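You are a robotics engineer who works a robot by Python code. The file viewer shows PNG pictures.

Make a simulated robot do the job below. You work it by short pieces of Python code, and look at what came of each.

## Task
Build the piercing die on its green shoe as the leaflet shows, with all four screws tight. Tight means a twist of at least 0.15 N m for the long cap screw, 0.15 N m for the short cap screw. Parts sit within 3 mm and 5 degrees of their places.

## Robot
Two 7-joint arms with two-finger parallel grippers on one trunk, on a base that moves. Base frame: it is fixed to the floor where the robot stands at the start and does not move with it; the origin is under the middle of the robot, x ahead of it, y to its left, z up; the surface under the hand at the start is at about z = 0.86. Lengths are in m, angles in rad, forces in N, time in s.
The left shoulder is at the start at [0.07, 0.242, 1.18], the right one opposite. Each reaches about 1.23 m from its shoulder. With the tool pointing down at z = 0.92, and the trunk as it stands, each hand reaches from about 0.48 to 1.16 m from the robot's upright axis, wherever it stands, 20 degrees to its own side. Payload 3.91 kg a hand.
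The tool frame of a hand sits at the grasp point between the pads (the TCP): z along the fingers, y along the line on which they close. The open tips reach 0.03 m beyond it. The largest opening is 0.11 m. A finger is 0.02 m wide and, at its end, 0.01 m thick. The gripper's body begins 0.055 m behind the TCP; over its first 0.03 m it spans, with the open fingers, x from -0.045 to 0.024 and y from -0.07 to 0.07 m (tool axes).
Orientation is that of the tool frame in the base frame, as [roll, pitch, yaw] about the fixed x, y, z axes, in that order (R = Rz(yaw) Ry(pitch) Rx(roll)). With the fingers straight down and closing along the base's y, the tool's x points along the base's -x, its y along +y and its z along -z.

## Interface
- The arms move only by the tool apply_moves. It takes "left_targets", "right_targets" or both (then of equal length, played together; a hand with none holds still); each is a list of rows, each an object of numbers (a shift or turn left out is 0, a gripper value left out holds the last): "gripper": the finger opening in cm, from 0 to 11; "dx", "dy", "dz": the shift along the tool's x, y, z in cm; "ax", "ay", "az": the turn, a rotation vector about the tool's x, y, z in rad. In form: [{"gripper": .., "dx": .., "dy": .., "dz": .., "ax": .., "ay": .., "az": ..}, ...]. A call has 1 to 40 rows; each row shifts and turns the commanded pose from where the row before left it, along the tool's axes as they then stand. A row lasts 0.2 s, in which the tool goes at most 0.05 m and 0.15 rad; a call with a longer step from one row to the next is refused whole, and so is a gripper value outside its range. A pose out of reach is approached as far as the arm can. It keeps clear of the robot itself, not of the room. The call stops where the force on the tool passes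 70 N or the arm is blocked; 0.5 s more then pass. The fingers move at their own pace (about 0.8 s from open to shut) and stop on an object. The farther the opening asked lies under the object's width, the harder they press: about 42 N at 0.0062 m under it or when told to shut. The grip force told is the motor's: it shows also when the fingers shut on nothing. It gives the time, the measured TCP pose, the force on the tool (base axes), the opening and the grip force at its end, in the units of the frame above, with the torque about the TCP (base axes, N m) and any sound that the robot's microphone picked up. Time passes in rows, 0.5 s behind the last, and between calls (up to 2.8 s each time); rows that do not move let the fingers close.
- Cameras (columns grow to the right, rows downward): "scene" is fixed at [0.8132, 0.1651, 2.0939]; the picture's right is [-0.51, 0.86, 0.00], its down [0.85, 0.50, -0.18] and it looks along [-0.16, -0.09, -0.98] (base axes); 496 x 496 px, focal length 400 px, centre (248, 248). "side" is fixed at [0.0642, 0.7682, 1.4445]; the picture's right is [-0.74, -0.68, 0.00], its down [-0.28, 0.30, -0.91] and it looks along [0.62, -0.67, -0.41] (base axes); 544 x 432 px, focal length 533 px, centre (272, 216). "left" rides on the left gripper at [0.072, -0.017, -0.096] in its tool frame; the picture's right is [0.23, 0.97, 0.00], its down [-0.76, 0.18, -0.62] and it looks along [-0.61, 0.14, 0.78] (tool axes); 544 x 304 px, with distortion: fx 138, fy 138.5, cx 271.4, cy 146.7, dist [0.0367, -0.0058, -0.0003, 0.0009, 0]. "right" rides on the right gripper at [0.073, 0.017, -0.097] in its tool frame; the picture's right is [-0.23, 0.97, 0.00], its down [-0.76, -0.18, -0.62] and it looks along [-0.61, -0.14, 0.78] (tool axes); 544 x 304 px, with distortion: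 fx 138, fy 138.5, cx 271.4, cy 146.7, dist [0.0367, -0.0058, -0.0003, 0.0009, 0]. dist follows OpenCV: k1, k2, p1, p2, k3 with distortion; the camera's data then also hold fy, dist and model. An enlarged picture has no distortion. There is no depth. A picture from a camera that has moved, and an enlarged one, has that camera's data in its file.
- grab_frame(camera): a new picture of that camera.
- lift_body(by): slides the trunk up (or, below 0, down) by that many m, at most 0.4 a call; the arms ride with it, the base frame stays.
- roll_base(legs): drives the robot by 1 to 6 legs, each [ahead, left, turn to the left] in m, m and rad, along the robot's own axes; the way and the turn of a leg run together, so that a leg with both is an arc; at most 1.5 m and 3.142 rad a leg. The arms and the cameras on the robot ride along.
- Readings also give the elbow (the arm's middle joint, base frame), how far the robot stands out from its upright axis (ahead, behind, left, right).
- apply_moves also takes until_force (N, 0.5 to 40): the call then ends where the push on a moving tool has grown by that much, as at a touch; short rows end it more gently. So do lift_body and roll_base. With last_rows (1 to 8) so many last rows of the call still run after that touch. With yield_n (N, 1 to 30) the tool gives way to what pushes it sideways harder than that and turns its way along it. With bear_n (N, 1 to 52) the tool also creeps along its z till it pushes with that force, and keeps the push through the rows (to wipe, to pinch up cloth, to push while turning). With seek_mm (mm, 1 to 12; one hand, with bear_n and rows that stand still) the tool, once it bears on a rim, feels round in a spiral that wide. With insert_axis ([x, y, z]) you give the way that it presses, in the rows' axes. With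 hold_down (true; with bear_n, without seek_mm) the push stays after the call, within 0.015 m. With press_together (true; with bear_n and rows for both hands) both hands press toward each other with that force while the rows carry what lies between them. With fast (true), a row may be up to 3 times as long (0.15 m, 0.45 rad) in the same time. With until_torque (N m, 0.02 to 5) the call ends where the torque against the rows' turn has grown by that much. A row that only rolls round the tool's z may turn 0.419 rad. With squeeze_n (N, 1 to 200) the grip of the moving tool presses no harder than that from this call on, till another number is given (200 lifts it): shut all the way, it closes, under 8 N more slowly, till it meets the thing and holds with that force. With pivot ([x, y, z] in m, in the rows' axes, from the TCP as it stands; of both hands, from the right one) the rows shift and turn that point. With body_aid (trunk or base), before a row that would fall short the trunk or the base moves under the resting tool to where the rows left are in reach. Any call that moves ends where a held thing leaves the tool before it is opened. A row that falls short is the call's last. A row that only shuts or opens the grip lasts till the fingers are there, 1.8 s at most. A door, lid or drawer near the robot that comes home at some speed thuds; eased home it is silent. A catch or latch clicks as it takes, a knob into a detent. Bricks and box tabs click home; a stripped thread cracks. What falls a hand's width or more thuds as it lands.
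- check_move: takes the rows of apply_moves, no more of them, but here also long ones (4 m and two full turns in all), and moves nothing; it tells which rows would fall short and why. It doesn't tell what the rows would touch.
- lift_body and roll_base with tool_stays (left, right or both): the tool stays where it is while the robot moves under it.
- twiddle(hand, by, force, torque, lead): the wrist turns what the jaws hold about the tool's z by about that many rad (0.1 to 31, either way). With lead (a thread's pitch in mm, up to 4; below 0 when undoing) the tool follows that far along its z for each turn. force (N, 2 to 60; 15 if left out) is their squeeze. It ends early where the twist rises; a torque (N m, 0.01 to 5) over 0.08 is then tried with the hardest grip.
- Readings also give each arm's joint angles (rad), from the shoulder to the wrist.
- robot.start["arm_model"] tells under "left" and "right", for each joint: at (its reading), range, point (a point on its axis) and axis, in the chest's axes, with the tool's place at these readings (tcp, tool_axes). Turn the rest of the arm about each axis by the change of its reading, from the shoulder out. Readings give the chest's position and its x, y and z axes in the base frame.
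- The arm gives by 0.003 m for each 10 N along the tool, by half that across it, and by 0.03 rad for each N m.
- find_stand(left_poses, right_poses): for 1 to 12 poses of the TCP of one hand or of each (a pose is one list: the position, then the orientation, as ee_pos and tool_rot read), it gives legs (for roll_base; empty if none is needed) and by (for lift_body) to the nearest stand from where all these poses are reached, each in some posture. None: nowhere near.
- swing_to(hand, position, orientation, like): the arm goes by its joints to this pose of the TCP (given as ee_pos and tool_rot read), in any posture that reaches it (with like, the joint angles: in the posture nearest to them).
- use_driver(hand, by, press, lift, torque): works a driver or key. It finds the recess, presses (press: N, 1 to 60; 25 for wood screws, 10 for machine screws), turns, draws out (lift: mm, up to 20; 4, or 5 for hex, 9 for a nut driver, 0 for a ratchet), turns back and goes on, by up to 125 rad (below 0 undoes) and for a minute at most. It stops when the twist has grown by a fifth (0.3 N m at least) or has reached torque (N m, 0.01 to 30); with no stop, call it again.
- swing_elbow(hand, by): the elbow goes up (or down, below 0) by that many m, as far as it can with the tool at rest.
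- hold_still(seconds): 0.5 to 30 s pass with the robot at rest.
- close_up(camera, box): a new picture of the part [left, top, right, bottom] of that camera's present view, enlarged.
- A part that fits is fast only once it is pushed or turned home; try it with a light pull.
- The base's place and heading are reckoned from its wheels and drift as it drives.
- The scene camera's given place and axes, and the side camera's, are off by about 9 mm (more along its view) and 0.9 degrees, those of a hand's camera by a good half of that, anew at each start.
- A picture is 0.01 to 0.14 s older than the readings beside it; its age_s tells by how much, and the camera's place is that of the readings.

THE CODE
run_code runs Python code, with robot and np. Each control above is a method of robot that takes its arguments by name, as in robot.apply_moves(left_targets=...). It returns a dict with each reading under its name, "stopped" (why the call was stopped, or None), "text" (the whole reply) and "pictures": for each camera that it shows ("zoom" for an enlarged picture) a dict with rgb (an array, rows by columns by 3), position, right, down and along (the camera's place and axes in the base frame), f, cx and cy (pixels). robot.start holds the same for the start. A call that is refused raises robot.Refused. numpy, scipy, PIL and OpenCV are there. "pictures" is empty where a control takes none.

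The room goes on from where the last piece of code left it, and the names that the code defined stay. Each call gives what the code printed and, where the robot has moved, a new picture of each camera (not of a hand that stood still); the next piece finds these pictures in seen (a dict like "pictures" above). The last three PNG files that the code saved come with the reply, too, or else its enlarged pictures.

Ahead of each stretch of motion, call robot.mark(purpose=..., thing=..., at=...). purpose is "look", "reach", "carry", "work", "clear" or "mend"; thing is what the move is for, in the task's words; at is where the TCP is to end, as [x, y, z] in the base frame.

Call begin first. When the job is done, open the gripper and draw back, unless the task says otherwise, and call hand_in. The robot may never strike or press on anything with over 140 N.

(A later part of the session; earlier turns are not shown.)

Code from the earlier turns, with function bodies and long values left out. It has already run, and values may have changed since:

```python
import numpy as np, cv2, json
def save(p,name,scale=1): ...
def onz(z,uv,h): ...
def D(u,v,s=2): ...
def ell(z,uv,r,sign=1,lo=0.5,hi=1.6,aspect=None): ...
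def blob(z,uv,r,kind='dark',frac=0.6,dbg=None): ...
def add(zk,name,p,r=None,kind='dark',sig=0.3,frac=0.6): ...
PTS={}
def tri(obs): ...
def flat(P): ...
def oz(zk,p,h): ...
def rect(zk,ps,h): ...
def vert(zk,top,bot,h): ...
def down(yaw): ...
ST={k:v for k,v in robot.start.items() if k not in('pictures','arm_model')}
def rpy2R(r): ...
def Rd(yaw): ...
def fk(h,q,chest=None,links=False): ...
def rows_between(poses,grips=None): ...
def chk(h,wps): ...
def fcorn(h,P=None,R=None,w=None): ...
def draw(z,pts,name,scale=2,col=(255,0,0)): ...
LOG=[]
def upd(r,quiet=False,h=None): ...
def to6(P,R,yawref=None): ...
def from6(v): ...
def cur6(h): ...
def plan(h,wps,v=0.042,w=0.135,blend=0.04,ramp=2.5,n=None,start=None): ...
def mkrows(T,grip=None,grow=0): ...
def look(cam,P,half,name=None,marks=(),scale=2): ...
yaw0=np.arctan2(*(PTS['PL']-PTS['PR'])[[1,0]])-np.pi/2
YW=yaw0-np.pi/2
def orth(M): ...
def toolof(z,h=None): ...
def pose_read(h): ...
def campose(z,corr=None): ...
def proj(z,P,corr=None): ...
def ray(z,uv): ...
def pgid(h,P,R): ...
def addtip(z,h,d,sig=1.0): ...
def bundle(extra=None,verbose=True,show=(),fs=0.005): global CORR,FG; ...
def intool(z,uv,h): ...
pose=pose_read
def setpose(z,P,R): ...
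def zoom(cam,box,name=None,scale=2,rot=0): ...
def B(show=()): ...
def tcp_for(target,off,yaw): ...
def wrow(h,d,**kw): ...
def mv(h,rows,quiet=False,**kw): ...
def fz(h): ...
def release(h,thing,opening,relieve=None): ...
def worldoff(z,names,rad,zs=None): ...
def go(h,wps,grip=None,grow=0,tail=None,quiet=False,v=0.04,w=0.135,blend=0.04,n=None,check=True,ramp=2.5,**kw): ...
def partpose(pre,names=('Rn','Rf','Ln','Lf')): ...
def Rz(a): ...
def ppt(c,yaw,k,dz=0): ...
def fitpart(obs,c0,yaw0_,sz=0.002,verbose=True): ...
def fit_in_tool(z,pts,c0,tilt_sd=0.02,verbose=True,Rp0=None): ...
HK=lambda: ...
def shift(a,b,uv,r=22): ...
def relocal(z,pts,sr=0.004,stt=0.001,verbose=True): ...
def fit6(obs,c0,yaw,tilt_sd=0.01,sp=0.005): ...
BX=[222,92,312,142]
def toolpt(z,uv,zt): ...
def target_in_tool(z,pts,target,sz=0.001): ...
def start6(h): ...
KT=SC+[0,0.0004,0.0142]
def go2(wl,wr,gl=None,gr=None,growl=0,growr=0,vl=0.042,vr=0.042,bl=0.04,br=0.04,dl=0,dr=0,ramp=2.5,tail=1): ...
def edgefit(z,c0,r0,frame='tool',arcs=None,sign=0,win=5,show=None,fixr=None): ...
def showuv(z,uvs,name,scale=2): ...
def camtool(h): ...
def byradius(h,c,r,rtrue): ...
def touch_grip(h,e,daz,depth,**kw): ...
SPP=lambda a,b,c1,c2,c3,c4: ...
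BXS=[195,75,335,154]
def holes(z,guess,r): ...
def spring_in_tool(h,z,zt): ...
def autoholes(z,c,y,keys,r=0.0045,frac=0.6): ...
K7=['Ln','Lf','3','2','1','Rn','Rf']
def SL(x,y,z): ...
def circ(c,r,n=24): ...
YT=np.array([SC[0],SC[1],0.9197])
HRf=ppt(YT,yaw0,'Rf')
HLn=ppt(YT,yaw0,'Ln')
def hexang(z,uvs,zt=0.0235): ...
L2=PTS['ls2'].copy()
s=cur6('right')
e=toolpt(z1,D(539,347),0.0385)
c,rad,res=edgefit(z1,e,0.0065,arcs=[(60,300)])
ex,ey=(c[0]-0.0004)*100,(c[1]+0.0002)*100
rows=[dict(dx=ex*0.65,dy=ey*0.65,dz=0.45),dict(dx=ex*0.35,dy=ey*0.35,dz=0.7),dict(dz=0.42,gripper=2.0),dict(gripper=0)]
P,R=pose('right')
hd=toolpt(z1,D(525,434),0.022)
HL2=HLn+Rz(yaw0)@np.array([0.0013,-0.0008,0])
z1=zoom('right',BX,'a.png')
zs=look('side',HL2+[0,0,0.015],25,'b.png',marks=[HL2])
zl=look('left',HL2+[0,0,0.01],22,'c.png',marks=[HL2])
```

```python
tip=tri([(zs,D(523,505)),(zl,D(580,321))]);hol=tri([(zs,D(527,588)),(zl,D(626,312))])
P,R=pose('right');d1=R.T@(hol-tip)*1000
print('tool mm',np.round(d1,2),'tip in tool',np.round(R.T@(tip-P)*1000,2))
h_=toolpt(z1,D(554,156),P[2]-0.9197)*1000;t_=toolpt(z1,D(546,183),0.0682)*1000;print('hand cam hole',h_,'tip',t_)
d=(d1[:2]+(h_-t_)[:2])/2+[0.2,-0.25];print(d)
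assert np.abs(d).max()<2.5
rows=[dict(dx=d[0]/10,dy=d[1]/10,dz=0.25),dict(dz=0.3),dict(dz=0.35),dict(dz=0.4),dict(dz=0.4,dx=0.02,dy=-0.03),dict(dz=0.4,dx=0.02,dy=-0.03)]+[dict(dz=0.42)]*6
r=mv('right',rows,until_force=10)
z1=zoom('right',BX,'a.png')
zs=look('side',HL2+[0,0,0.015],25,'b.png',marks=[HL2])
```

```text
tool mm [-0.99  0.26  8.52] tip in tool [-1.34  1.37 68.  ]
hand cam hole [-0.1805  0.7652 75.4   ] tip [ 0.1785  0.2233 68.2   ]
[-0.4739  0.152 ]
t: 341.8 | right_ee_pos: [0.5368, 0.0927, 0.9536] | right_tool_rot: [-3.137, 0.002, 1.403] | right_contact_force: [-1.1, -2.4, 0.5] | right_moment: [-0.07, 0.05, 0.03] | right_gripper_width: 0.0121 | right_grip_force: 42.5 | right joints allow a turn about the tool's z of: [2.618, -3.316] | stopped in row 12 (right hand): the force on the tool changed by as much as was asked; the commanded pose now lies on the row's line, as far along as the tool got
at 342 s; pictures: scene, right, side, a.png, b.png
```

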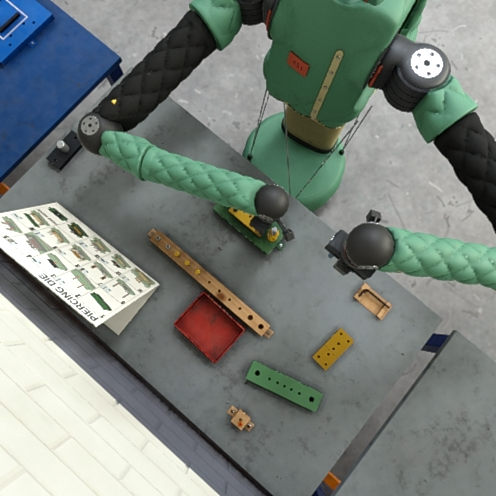

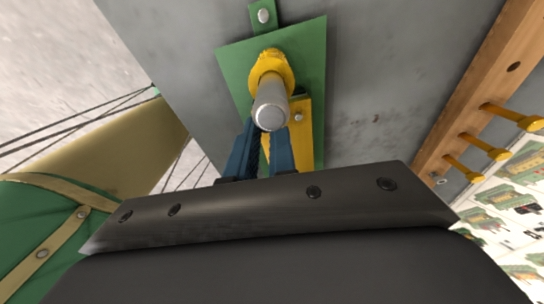

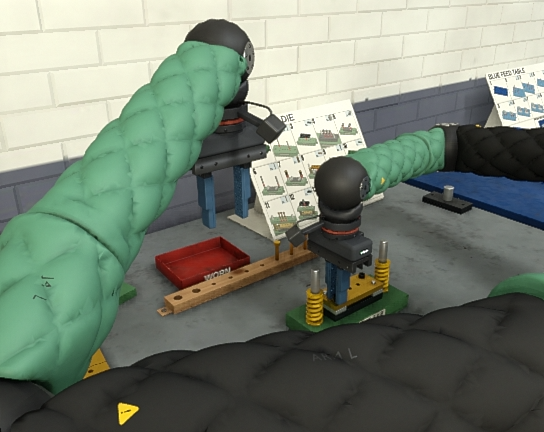

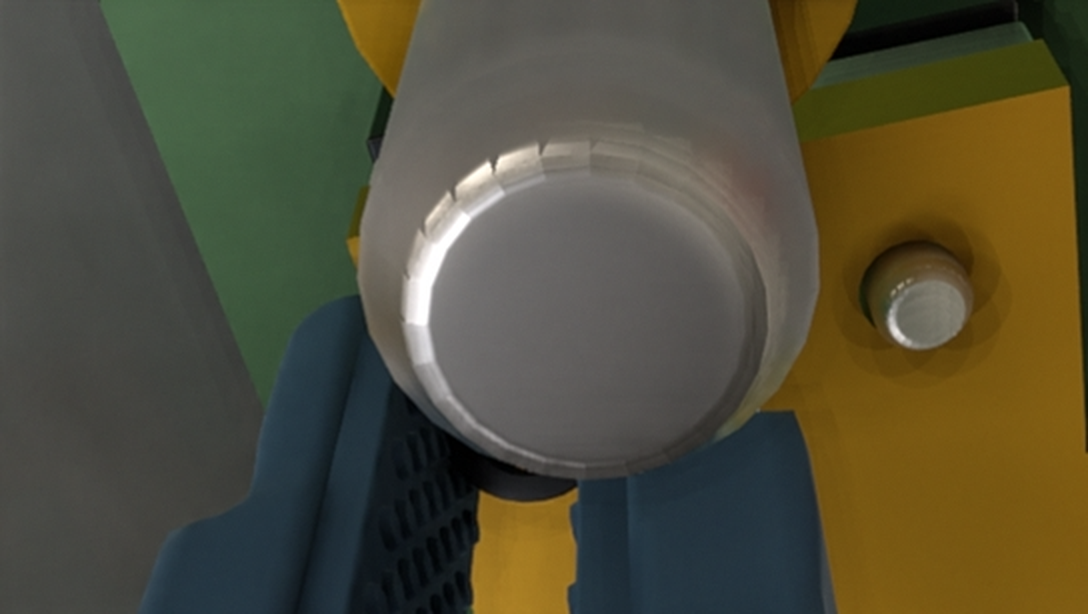

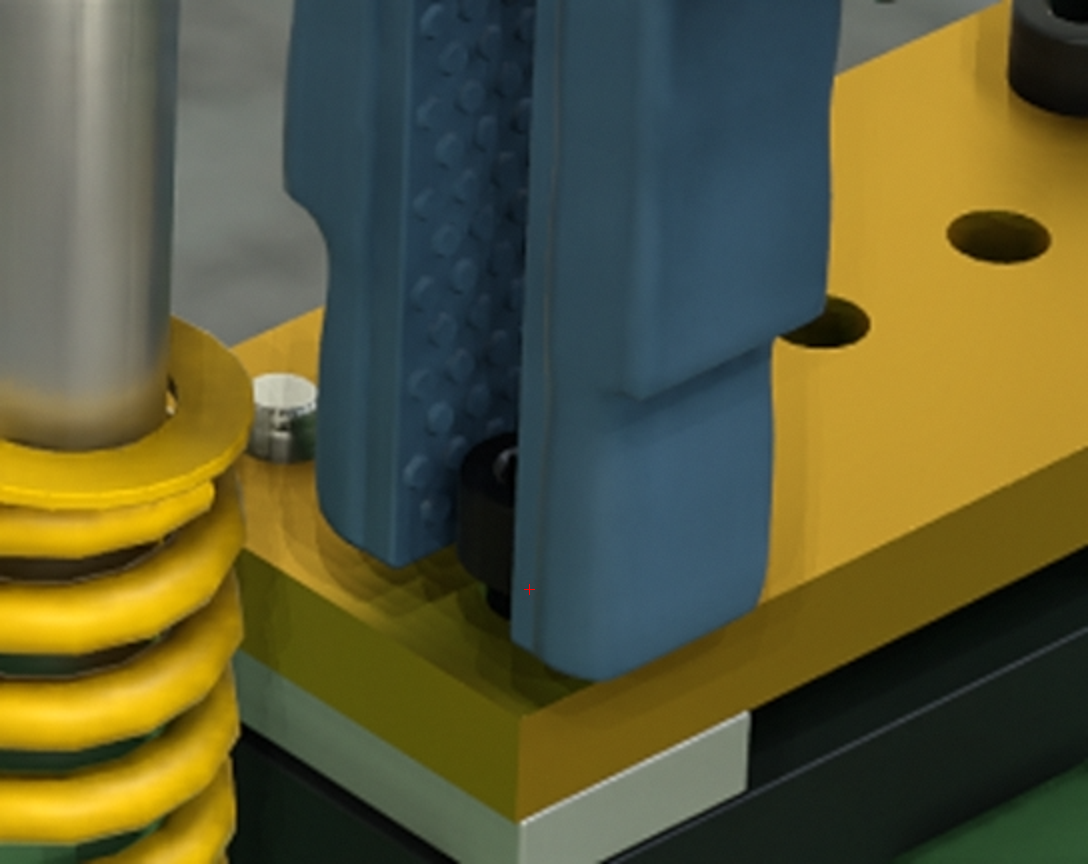

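```python
robot.mark(purpose='work',thing='long cap screw',at=[float(HL2[0]),float(HL2[1]),0.951])
r=upd(robot.twiddle(hand='right',by=31,force=15,torque=0.25,lead=0.8),h='right')
print(r['stopped'])
z1=zoom('right',BX,'a.png')
zs=look('side',HL2+[0,0,0.005],14,'b.png',marks=circ(HLn+[0,0,0.008],0.0065,16)+circ(HLn,0.0065,16))
```

```text
t: 406.3 | right_ee_pos: [0.5362, 0.0937, 0.9516] | right_tool_rot: [-3.141, -0.001, -0.885] | right_contact_force: [0.3, -0.8, 0.2] | right_mean force: [0.22, 0.36, -0.54] | right_moment: [0.0, 0.01, 0.01] | right_gripper_width: 0.0213 | right_grip_force: 0.0 | fingers rolled: 21.118 | strokes: 8
None
at 406 s; pictures: scene, right, side, a.png, b.png
```

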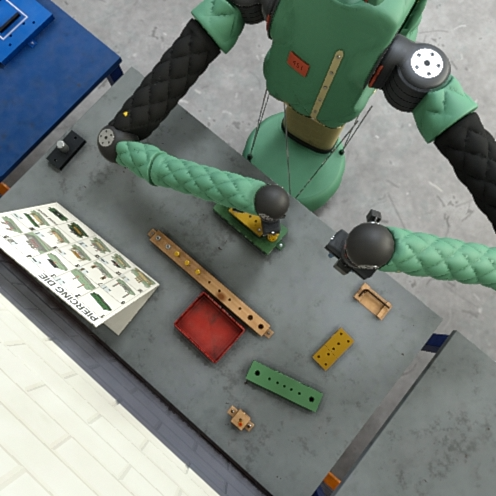

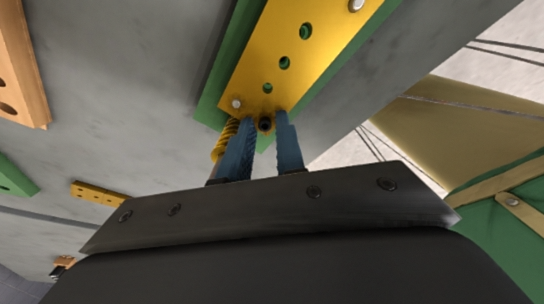

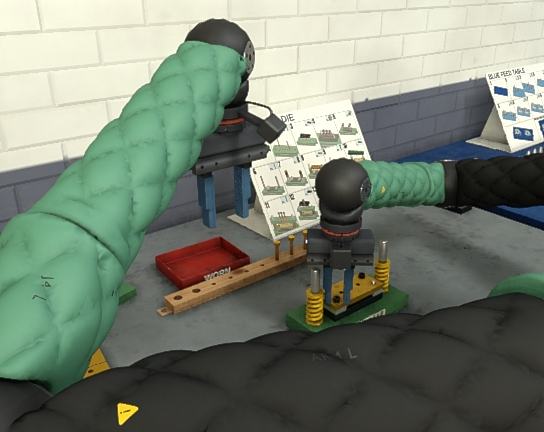

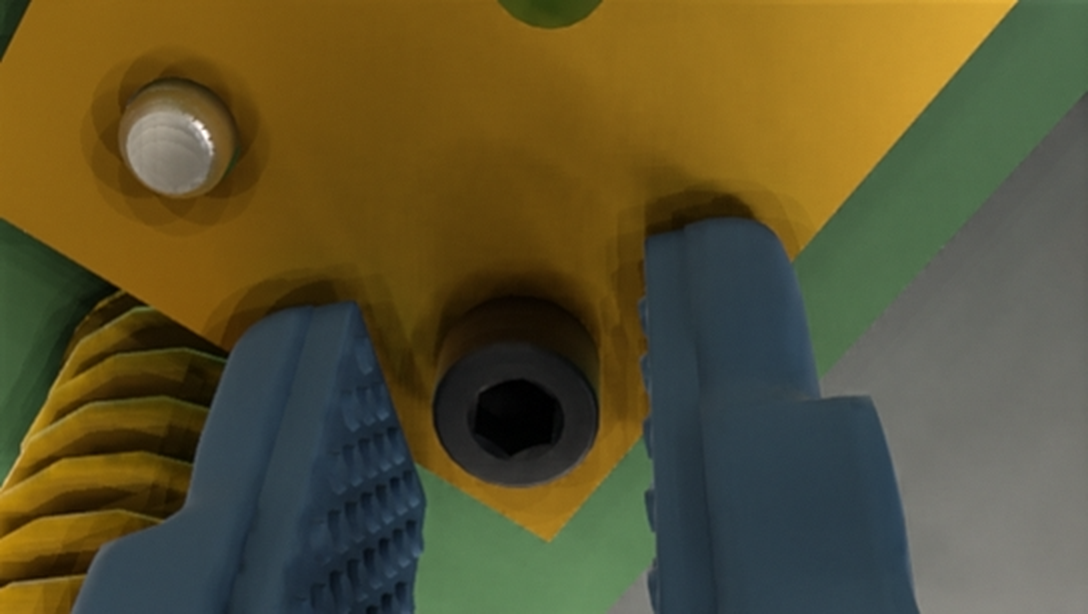

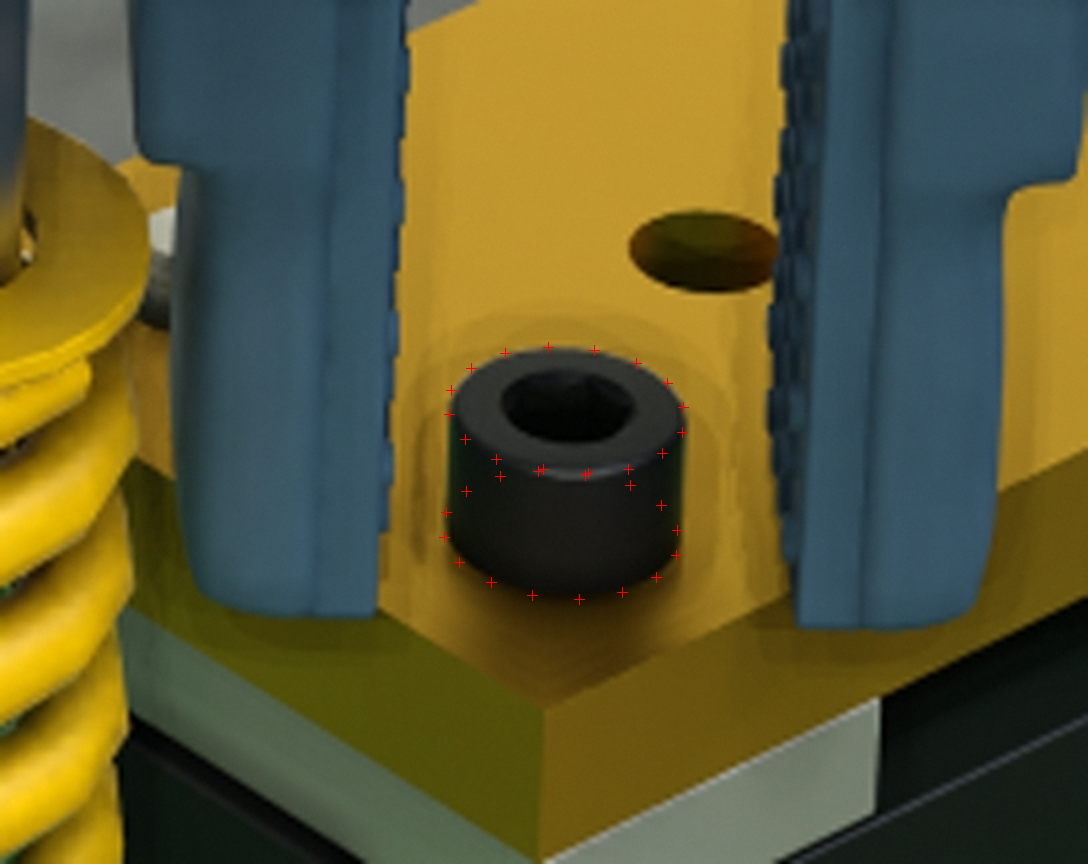

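```python
r=upd(robot.twiddle(hand='right',by=12,force=20,torque=0.25,lead=0.4),h='right')
print(r['stopped'])
z1=zoom('right',BX,'a.png')
zs=look('side',KT+[0,0,0.02],50,'b.png',marks=[ppt(YT,yaw0,k) for k in K7])
```

```text
t: 440.0 | right_ee_pos: [0.5368, 0.0927, 0.9509] | right_tool_rot: [-3.141, 0.004, 1.229] | right_contact_force: [-0.4, 0.5, 0.5] | right_mean force: [0.08, -0.15, 0.15] | right_moment: [0.0, -0.01, 0.01] | right_gripper_width: 0.0212 | right_grip_force: 0.1 | fingers rolled: 3.473 | strokes: 4 | stopped: it turns too hard, or the strokes slip, at about 0.17 N m
it turns too hard, or the strokes slip, at about 0.17 N m
at 440 s; pictures: scene, right, side, a.png, b.png
```

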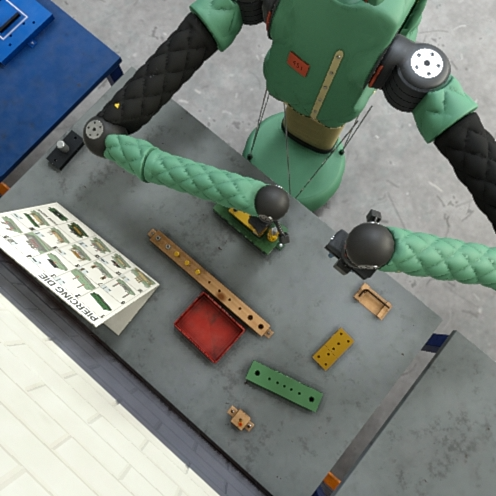

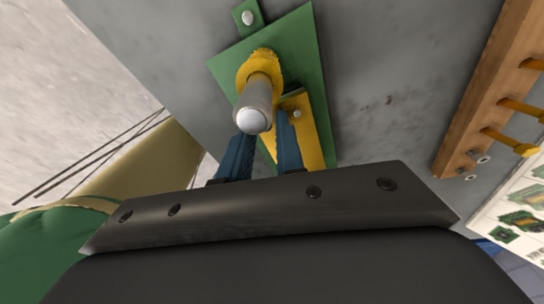

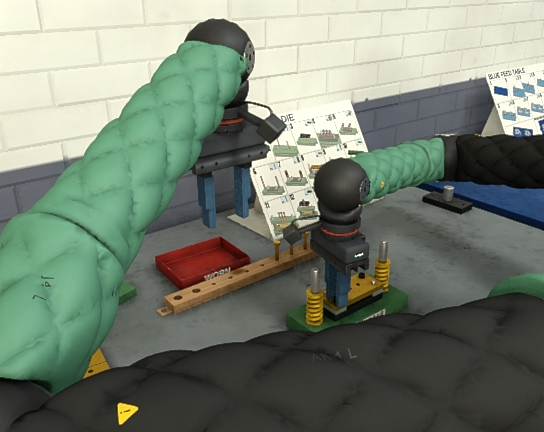

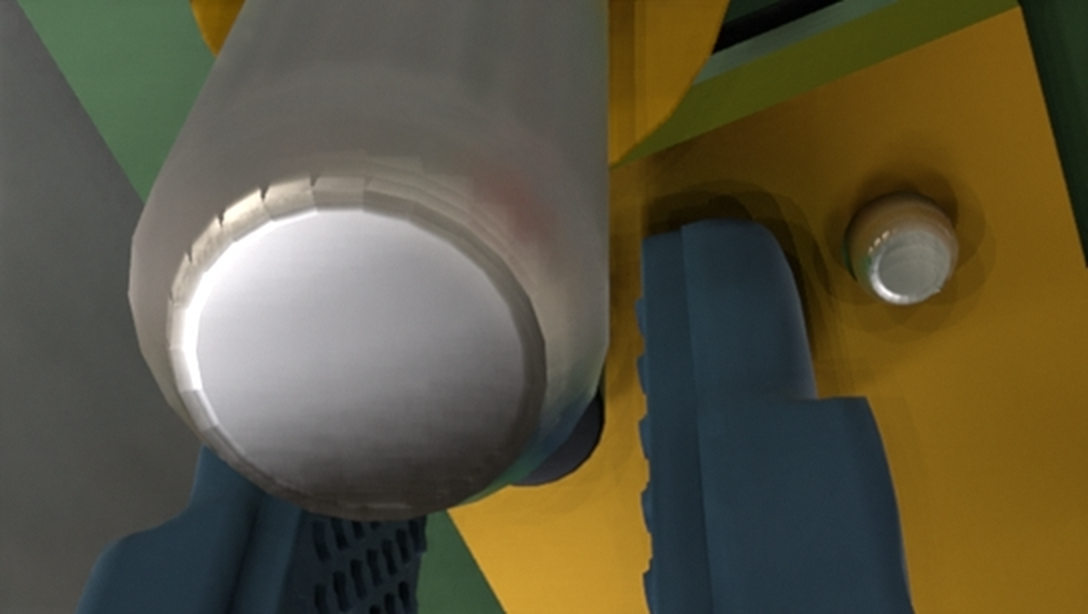

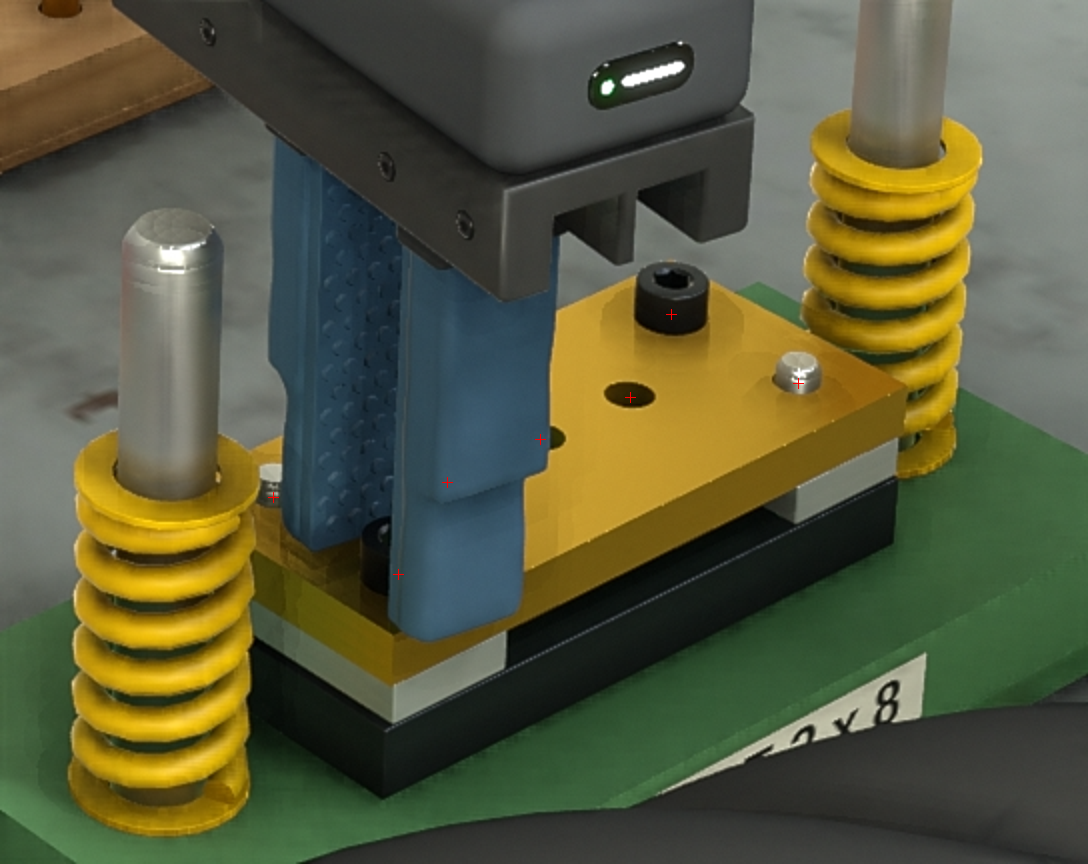

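```python
def bright(z,name,g=0.6,k=330): save(np.clip((z['rgb'].astype(float)/255)**g*k,0,255).astype(np.uint8),name,2)
zl0=look('left',HLn+[0,0,0.008],10);bright(zl0,'a.png')
zr0=look('side',HRf+[0,0,0.008],8);bright(zr0,'b.png')
print(ST['right joints allow a turn about the tool\'s z of'], cur6('right')[3]-YW)
```

```text
[2.618, -3.316] -0.17301483536031448
at 440 s; pictures: a.png, b.png
```

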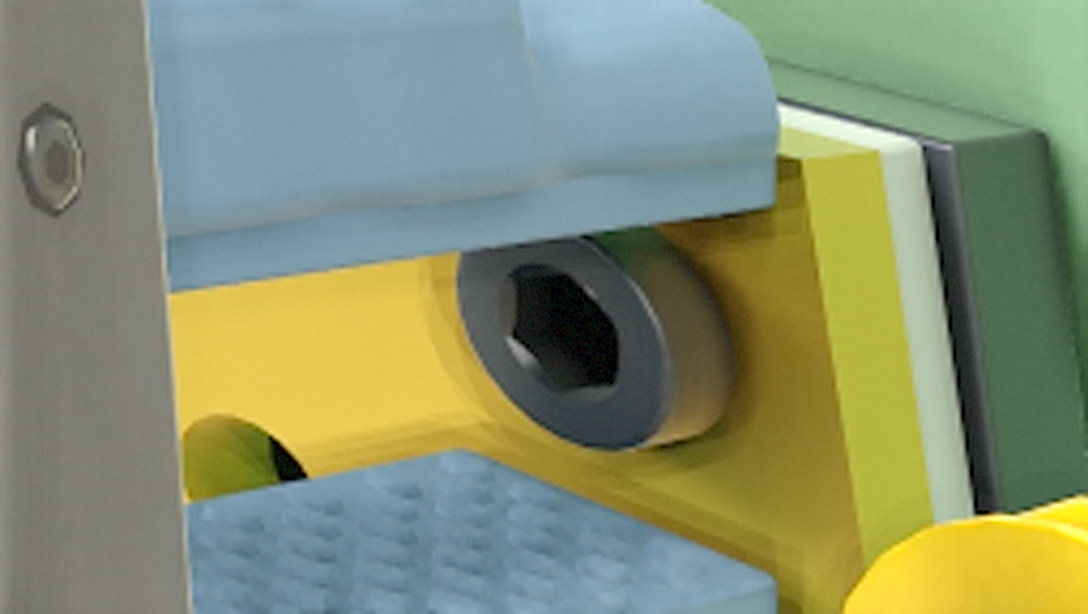

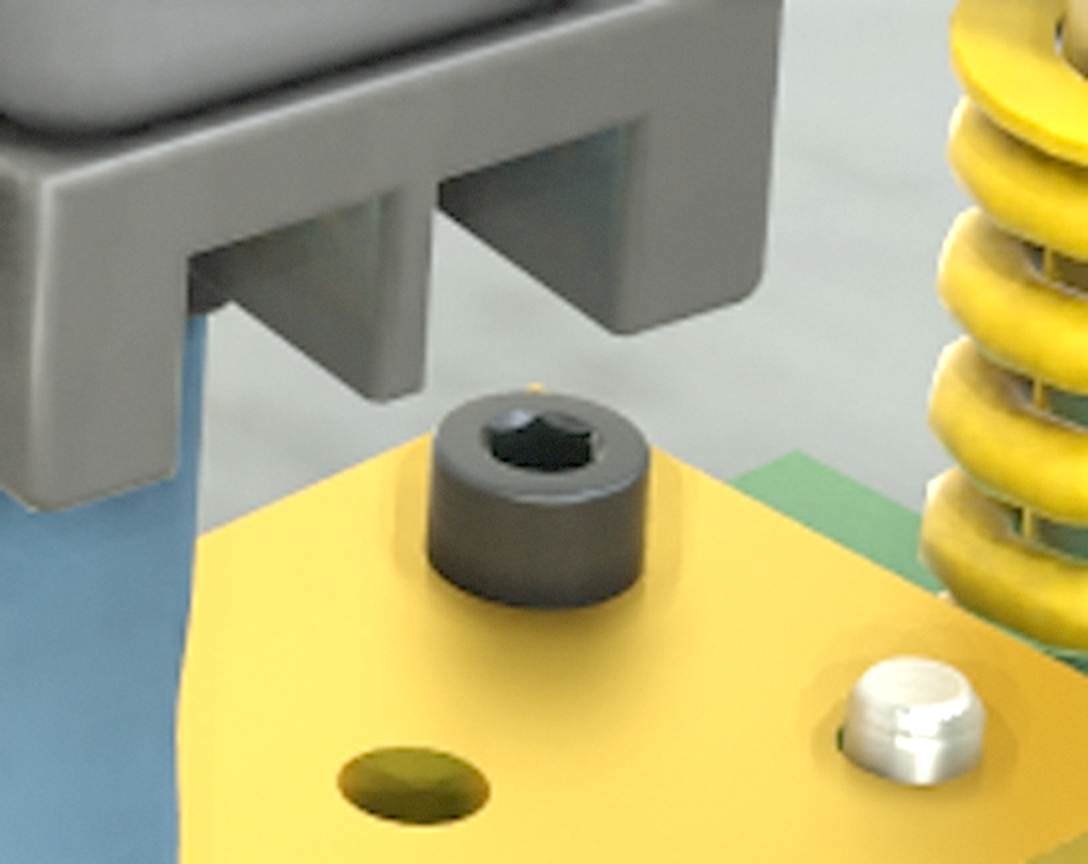

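```python
def hexw(z,uvs,h):
    Q=np.array([onz(z,D(*u),h)[:2] for u in uvs]);c=Q.mean(0);a=np.arctan2(*(Q-c).T[::-1])
    return round(np.degrees(np.angle(np.exp(6j*a).mean())/6),1),np.round(np.linalg.norm(Q-c,axis=1)*1000,2)
print('before (world, ccw+)',hexw(zl0,[(513,277),(566,272),(617,327),(614,385),(560,388),(510,333)],0.9274))
r=mv('right',[dict(gripper=0)],squeeze_n=200)
r=mv('right',[dict(az=0.05)]*10,until_torque=0.25)
zz2=zoom('right',[254,119,278,133]);bright(zz2,'a.png')
```

```text
before (world, ccw+) (np.float64(-23.7), array([3.48, 3.52, 3.59, 3.56, 3.53, 3.56]))
t: 440.8 | right_ee_pos: [0.5363, 0.0927, 0.9499] | right_tool_rot: [3.136, 0.001, 1.231] | right_contact_force: [-0.7, -1.2, 0.1] | right_mean force: [0.29, -0.24, 0.09] | right_moment: [-0.05, 0.01, -0.02] | right_gripper_width: 0.0121 | right_grip_force: 42.2 | right joints allow a turn about the tool's z of: [2.443, -3.491]
t: 443.9 | right_ee_pos: [0.5364, 0.093, 0.9499] | right_tool_rot: [3.14, -0.003, 0.731] | right_contact_force: [-1.2, 3.4, -0.6] | right_moment: [0.08, 0.0, 0.1] | right_gripper_width: 0.0121 | right_grip_force: 41.8 | right joints allow a turn about the tool's z of: [1.92, -4.014]
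at 444 s; pictures: scene, right, side, a.png
```

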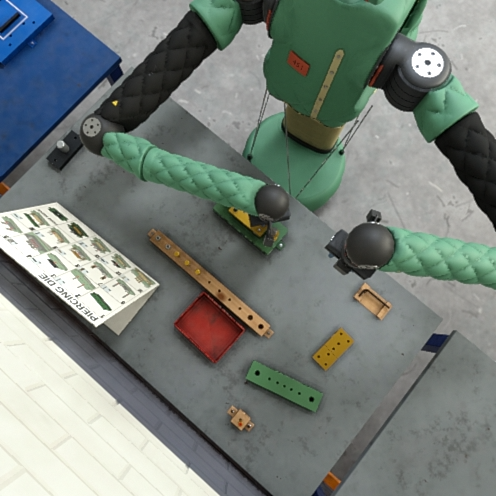

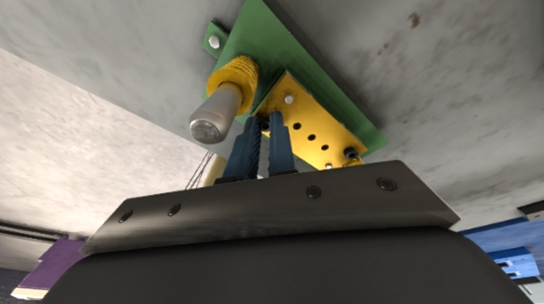

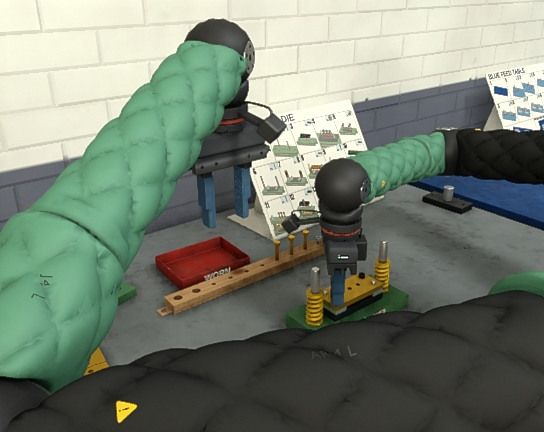

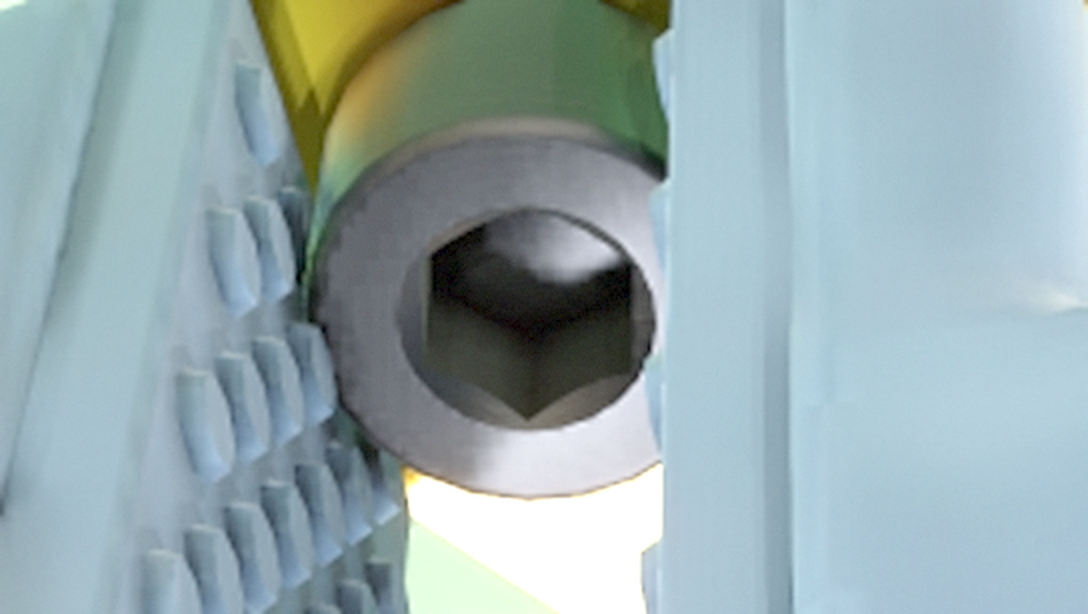

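```python
print('after (world)',hexw(zz2,[(533,208),(429,258),(427,366),(529,421),(631,371),(633,265)],0.9268))
print('in tool',hexang(zz2,[(533,208),(429,258),(427,366),(529,421),(631,371),(633,265)]))
```

```text
after (world) (np.float64(26.8), array([3.53, 3.43, 3.5 , 3.57, 3.43, 3.43]))
in tool (np.float64(15.082658744957511), array([3.55, 3.44, 3.51, 3.59, 3.44, 3.45]))
at 444 s; pictures: none, as the robot has not moved
```

```python
for i in range(4):
    r=upd(robot.hold_still(seconds=0.5),quiet=True);print(r['t'],r['right_moment'],r['right_mean force'],r['right_tool_rot'],r['right_joint angles'][-1],r['left_moment'])
M=np.array([l['left_moment'] for l in LOG[-25:] if 'left_moment' in l]);print('noise',M.mean(0),M.std(0))
```

```text
444.4 [0.12, 0.0, 0.03] [-1.44, 3.16, -0.01] [3.14, -0.003, 0.729] 1.016 [0.01, 0.03, -0.01]
444.9 [0.05, -0.04, 0.05] [-0.9, 3.65, 0.05] [3.14, -0.003, 0.729] 1.018 [0.02, 0.01, 0.02]
445.4 [0.06, -0.03, 0.02] [-0.68, 4.04, 0.15] [3.14, -0.003, 0.729] 1.018 [-0.03, 0.02, 0.0]
445.9 [0.11, -0.06, 0.04] [-0.74, 3.55, 0.24] [3.14, -0.003, 0.729] 1.018 [-0.01, 0.01, 0.0]
noise [-0.0052  0.0048  0.0028] [0.0242 0.0186 0.0203]
at 446 s; pictures: scene, side
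```

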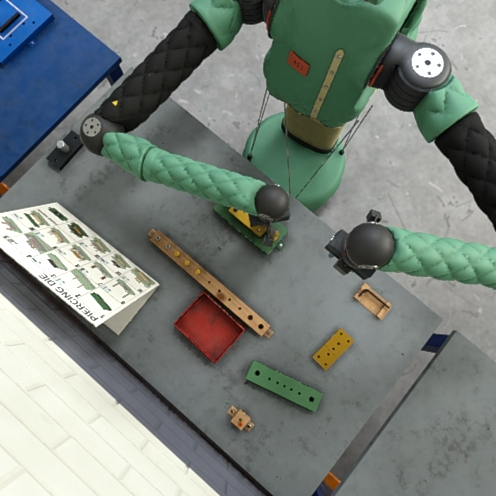

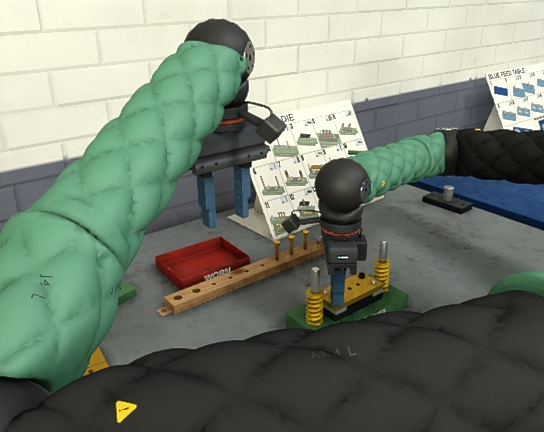

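```python
r=mv('right',[dict(az=0.05)]*6,until_torque=0.17)
zz2=zoom('right',[254,119,278,133]);bright(zz2,'a.png')
```

```text
t: 448.7 | right_ee_pos: [0.5361, 0.093, 0.95] | right_tool_rot: [3.14, 0.001, 0.431] | right_contact_force: [-0.5, -1.9, -0.2] | right_moment: [-0.01, -0.03, 0.13] | right_gripper_width: 0.0113 | right_grip_force: 42.3 | right joints allow a turn about the tool's z of: [1.745, -4.189]
at 449 s; pictures: scene, right, side, a.png
```

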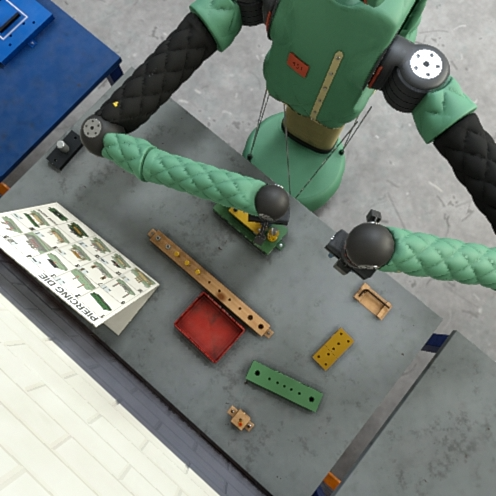

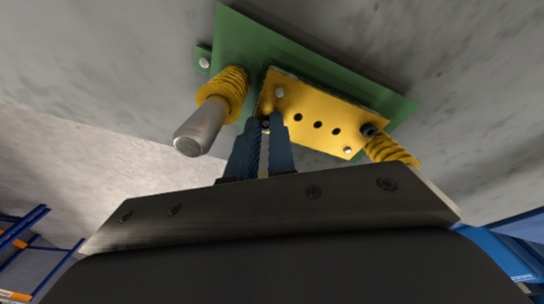

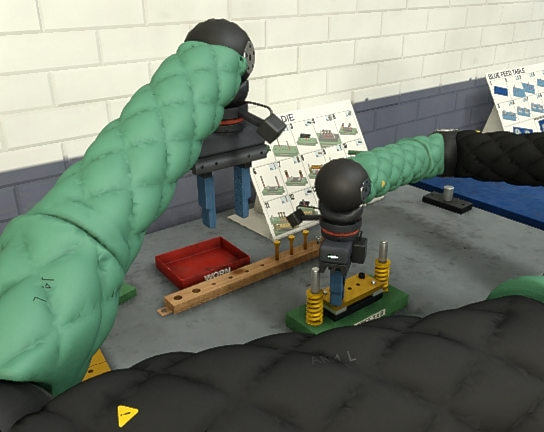

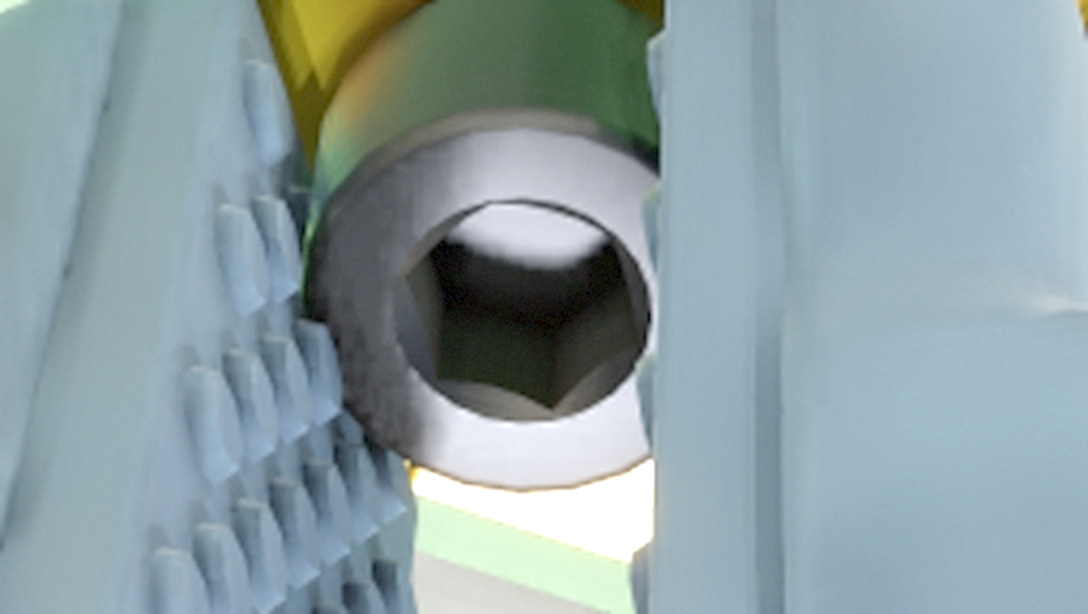

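```python
print('after (world)',hexw(zz2,[(497,201),(410,276),(438,380),(553,410),(641,338),(612,235)],0.9268))
K0=np.array([0.54,0.47,0.88])
za=look('scene',K0,28,'a.png')
zb=look('left',K0,50,'b.png')
zc=robot.grab_frame(camera='left')['pictures']['left'];save(zc['rgb'],'c.png',2)
```

```text
after (world) (np.float64(24.2), array([3.56, 3.45, 3.58, 3.54, 3.49, 3.49]))
at 449 s; pictures: a.png, b.png, c.png
```

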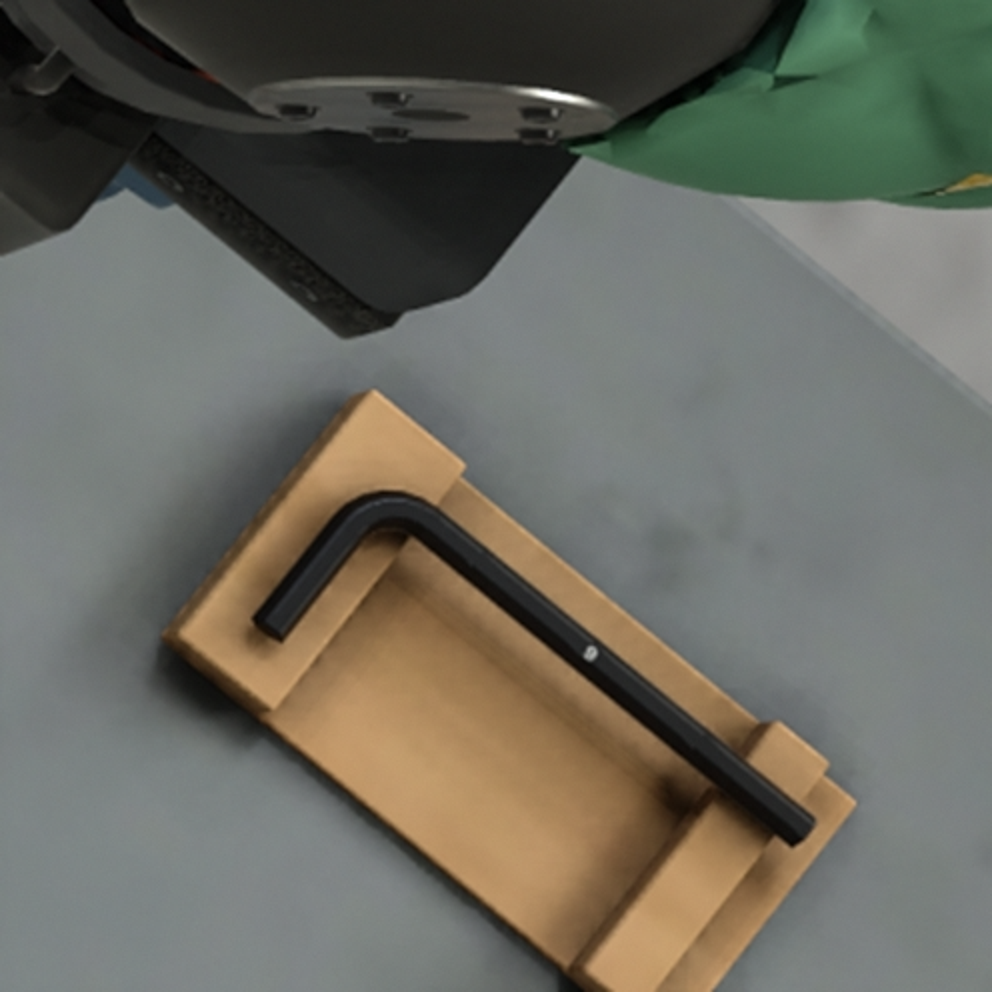

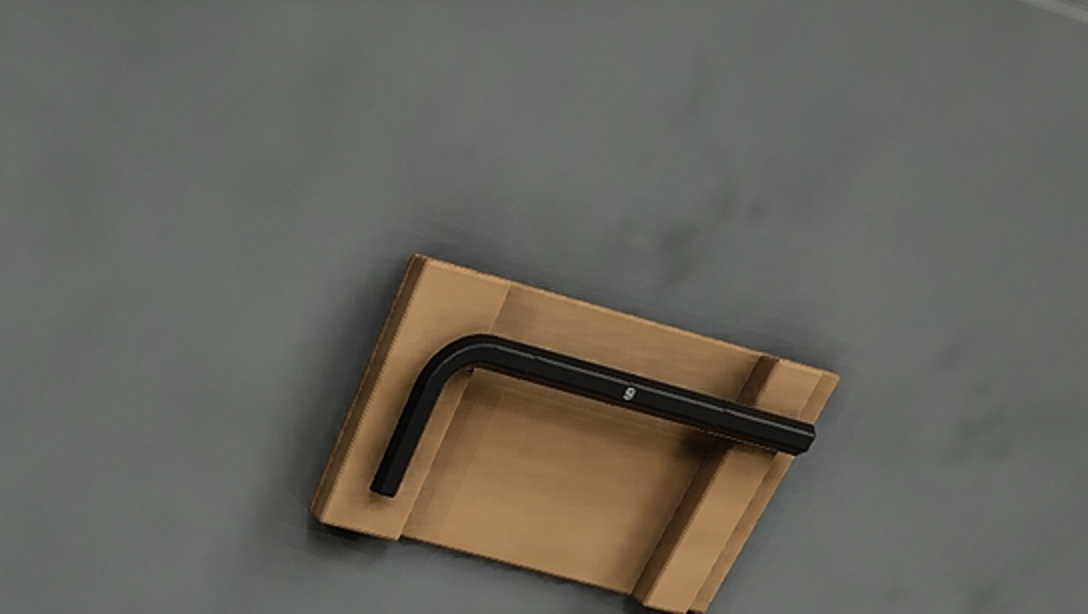

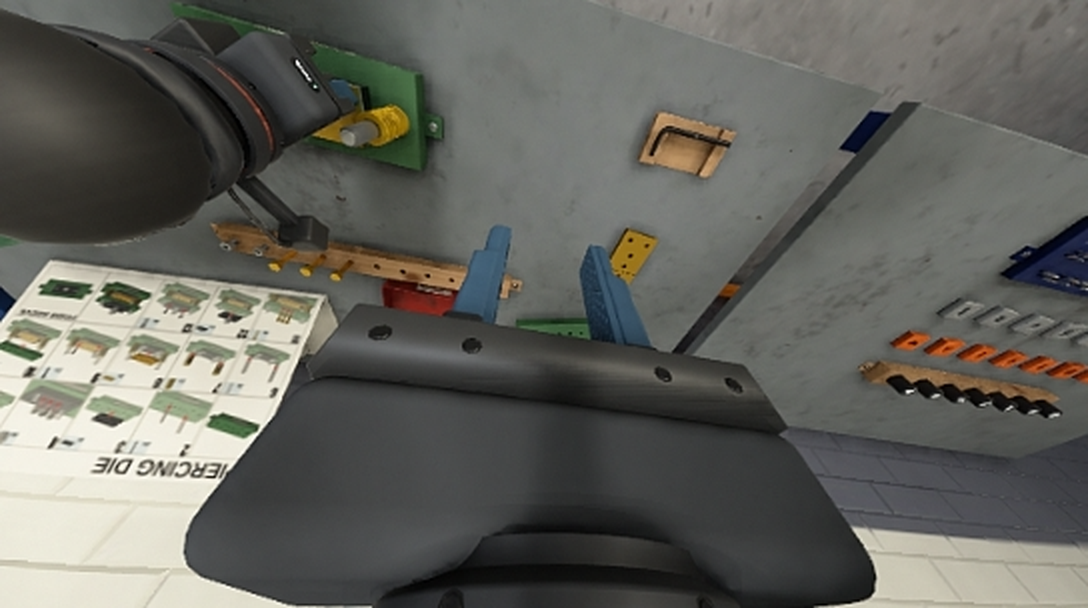

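```python
r=upd(robot.hold_still(seconds=1.0),quiet=True);print(r['right_moment'])
r=mv('right',[dict(az=0.1)]*7,until_torque=0.15)
zz2=zoom('right',[254,119,278,133]);bright(zz2,'a.png')
```

```text
[-0.02, 0.01, -0.02]
t: 450.4 | right_ee_pos: [0.5375, 0.0936, 0.951] | right_tool_rot: [3.136, 0.007, 0.384] | right_contact_force: [0.0, -1.5, 1.6] | right_moment: [-0.02, 0.03, -0.02] | right_gripper_width: 0.0114 | right_grip_force: 42.1 | right joints allow a turn about the tool's z of: [1.571, -4.363] | stopped in row 2 (right hand): the torque grew by the amount asked; the commanded pose is now the measured one
at 450 s; pictures: scene, side, a.png
```

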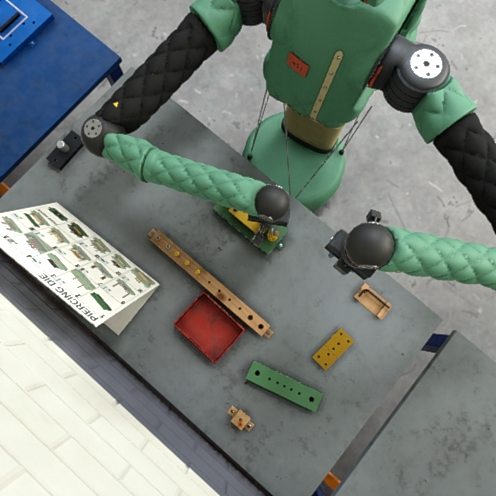

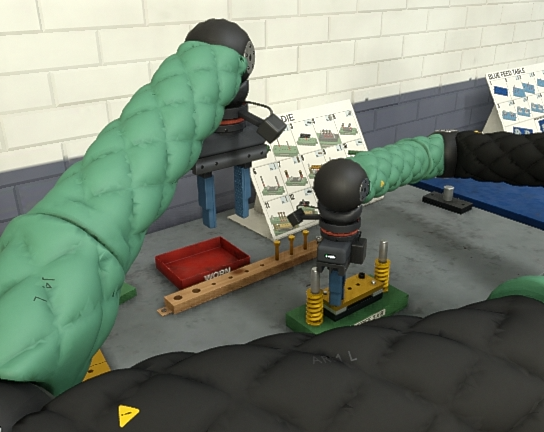

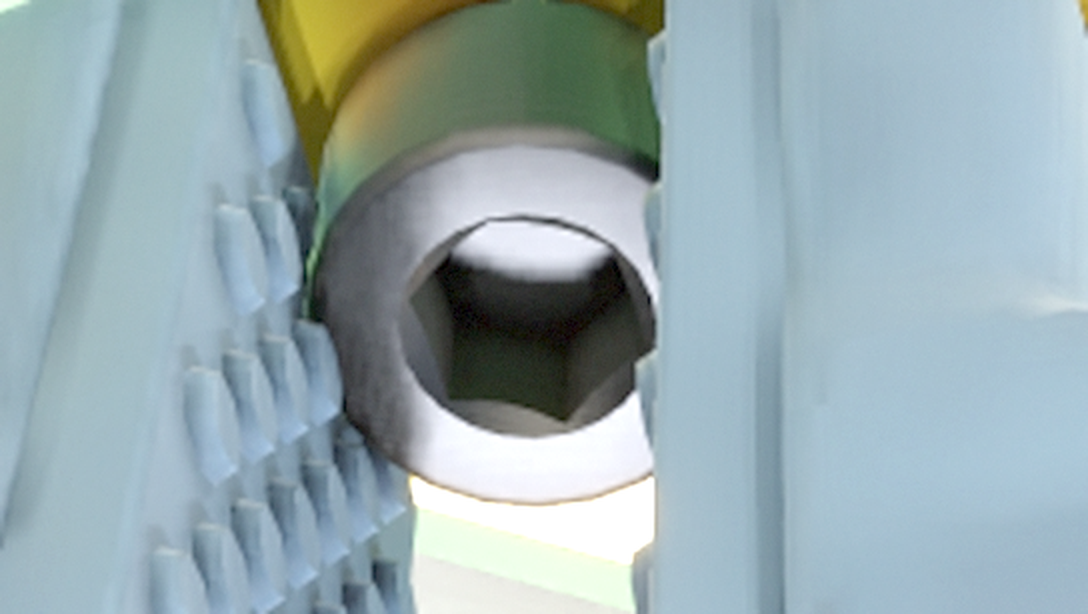

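```python
print('now (world)',hexw(zz2,[(494,220),(412,300),(450,401),(566,421),(644,343),(606,244)],0.9268))
r=mv('right',[dict(az=0.2)]*5,until_torque=0.20)
zz2=zoom('right',[254,119,278,133]);bright(zz2,'a.png')
```

```text
now (world) (np.float64(26.4), array([3.53, 3.46, 3.61, 3.55, 3.44, 3.49]))
t: 451.4 | right_ee_pos: [0.5371, 0.0935, 0.9509] | right_tool_rot: [3.133, 0.005, 0.151] | right_contact_force: [2.7, 0.8, 0.6] | right_moment: [-0.04, -0.04, -0.07] | right_gripper_width: 0.0114 | right_grip_force: 42.0 | right joints allow a turn about the tool's z of: [1.396, -4.538] | stopped in row 3 (right hand): the torque grew by the amount asked; the commanded pose is now the measured one
at 451 s; pictures: scene, right, side, a.png
```

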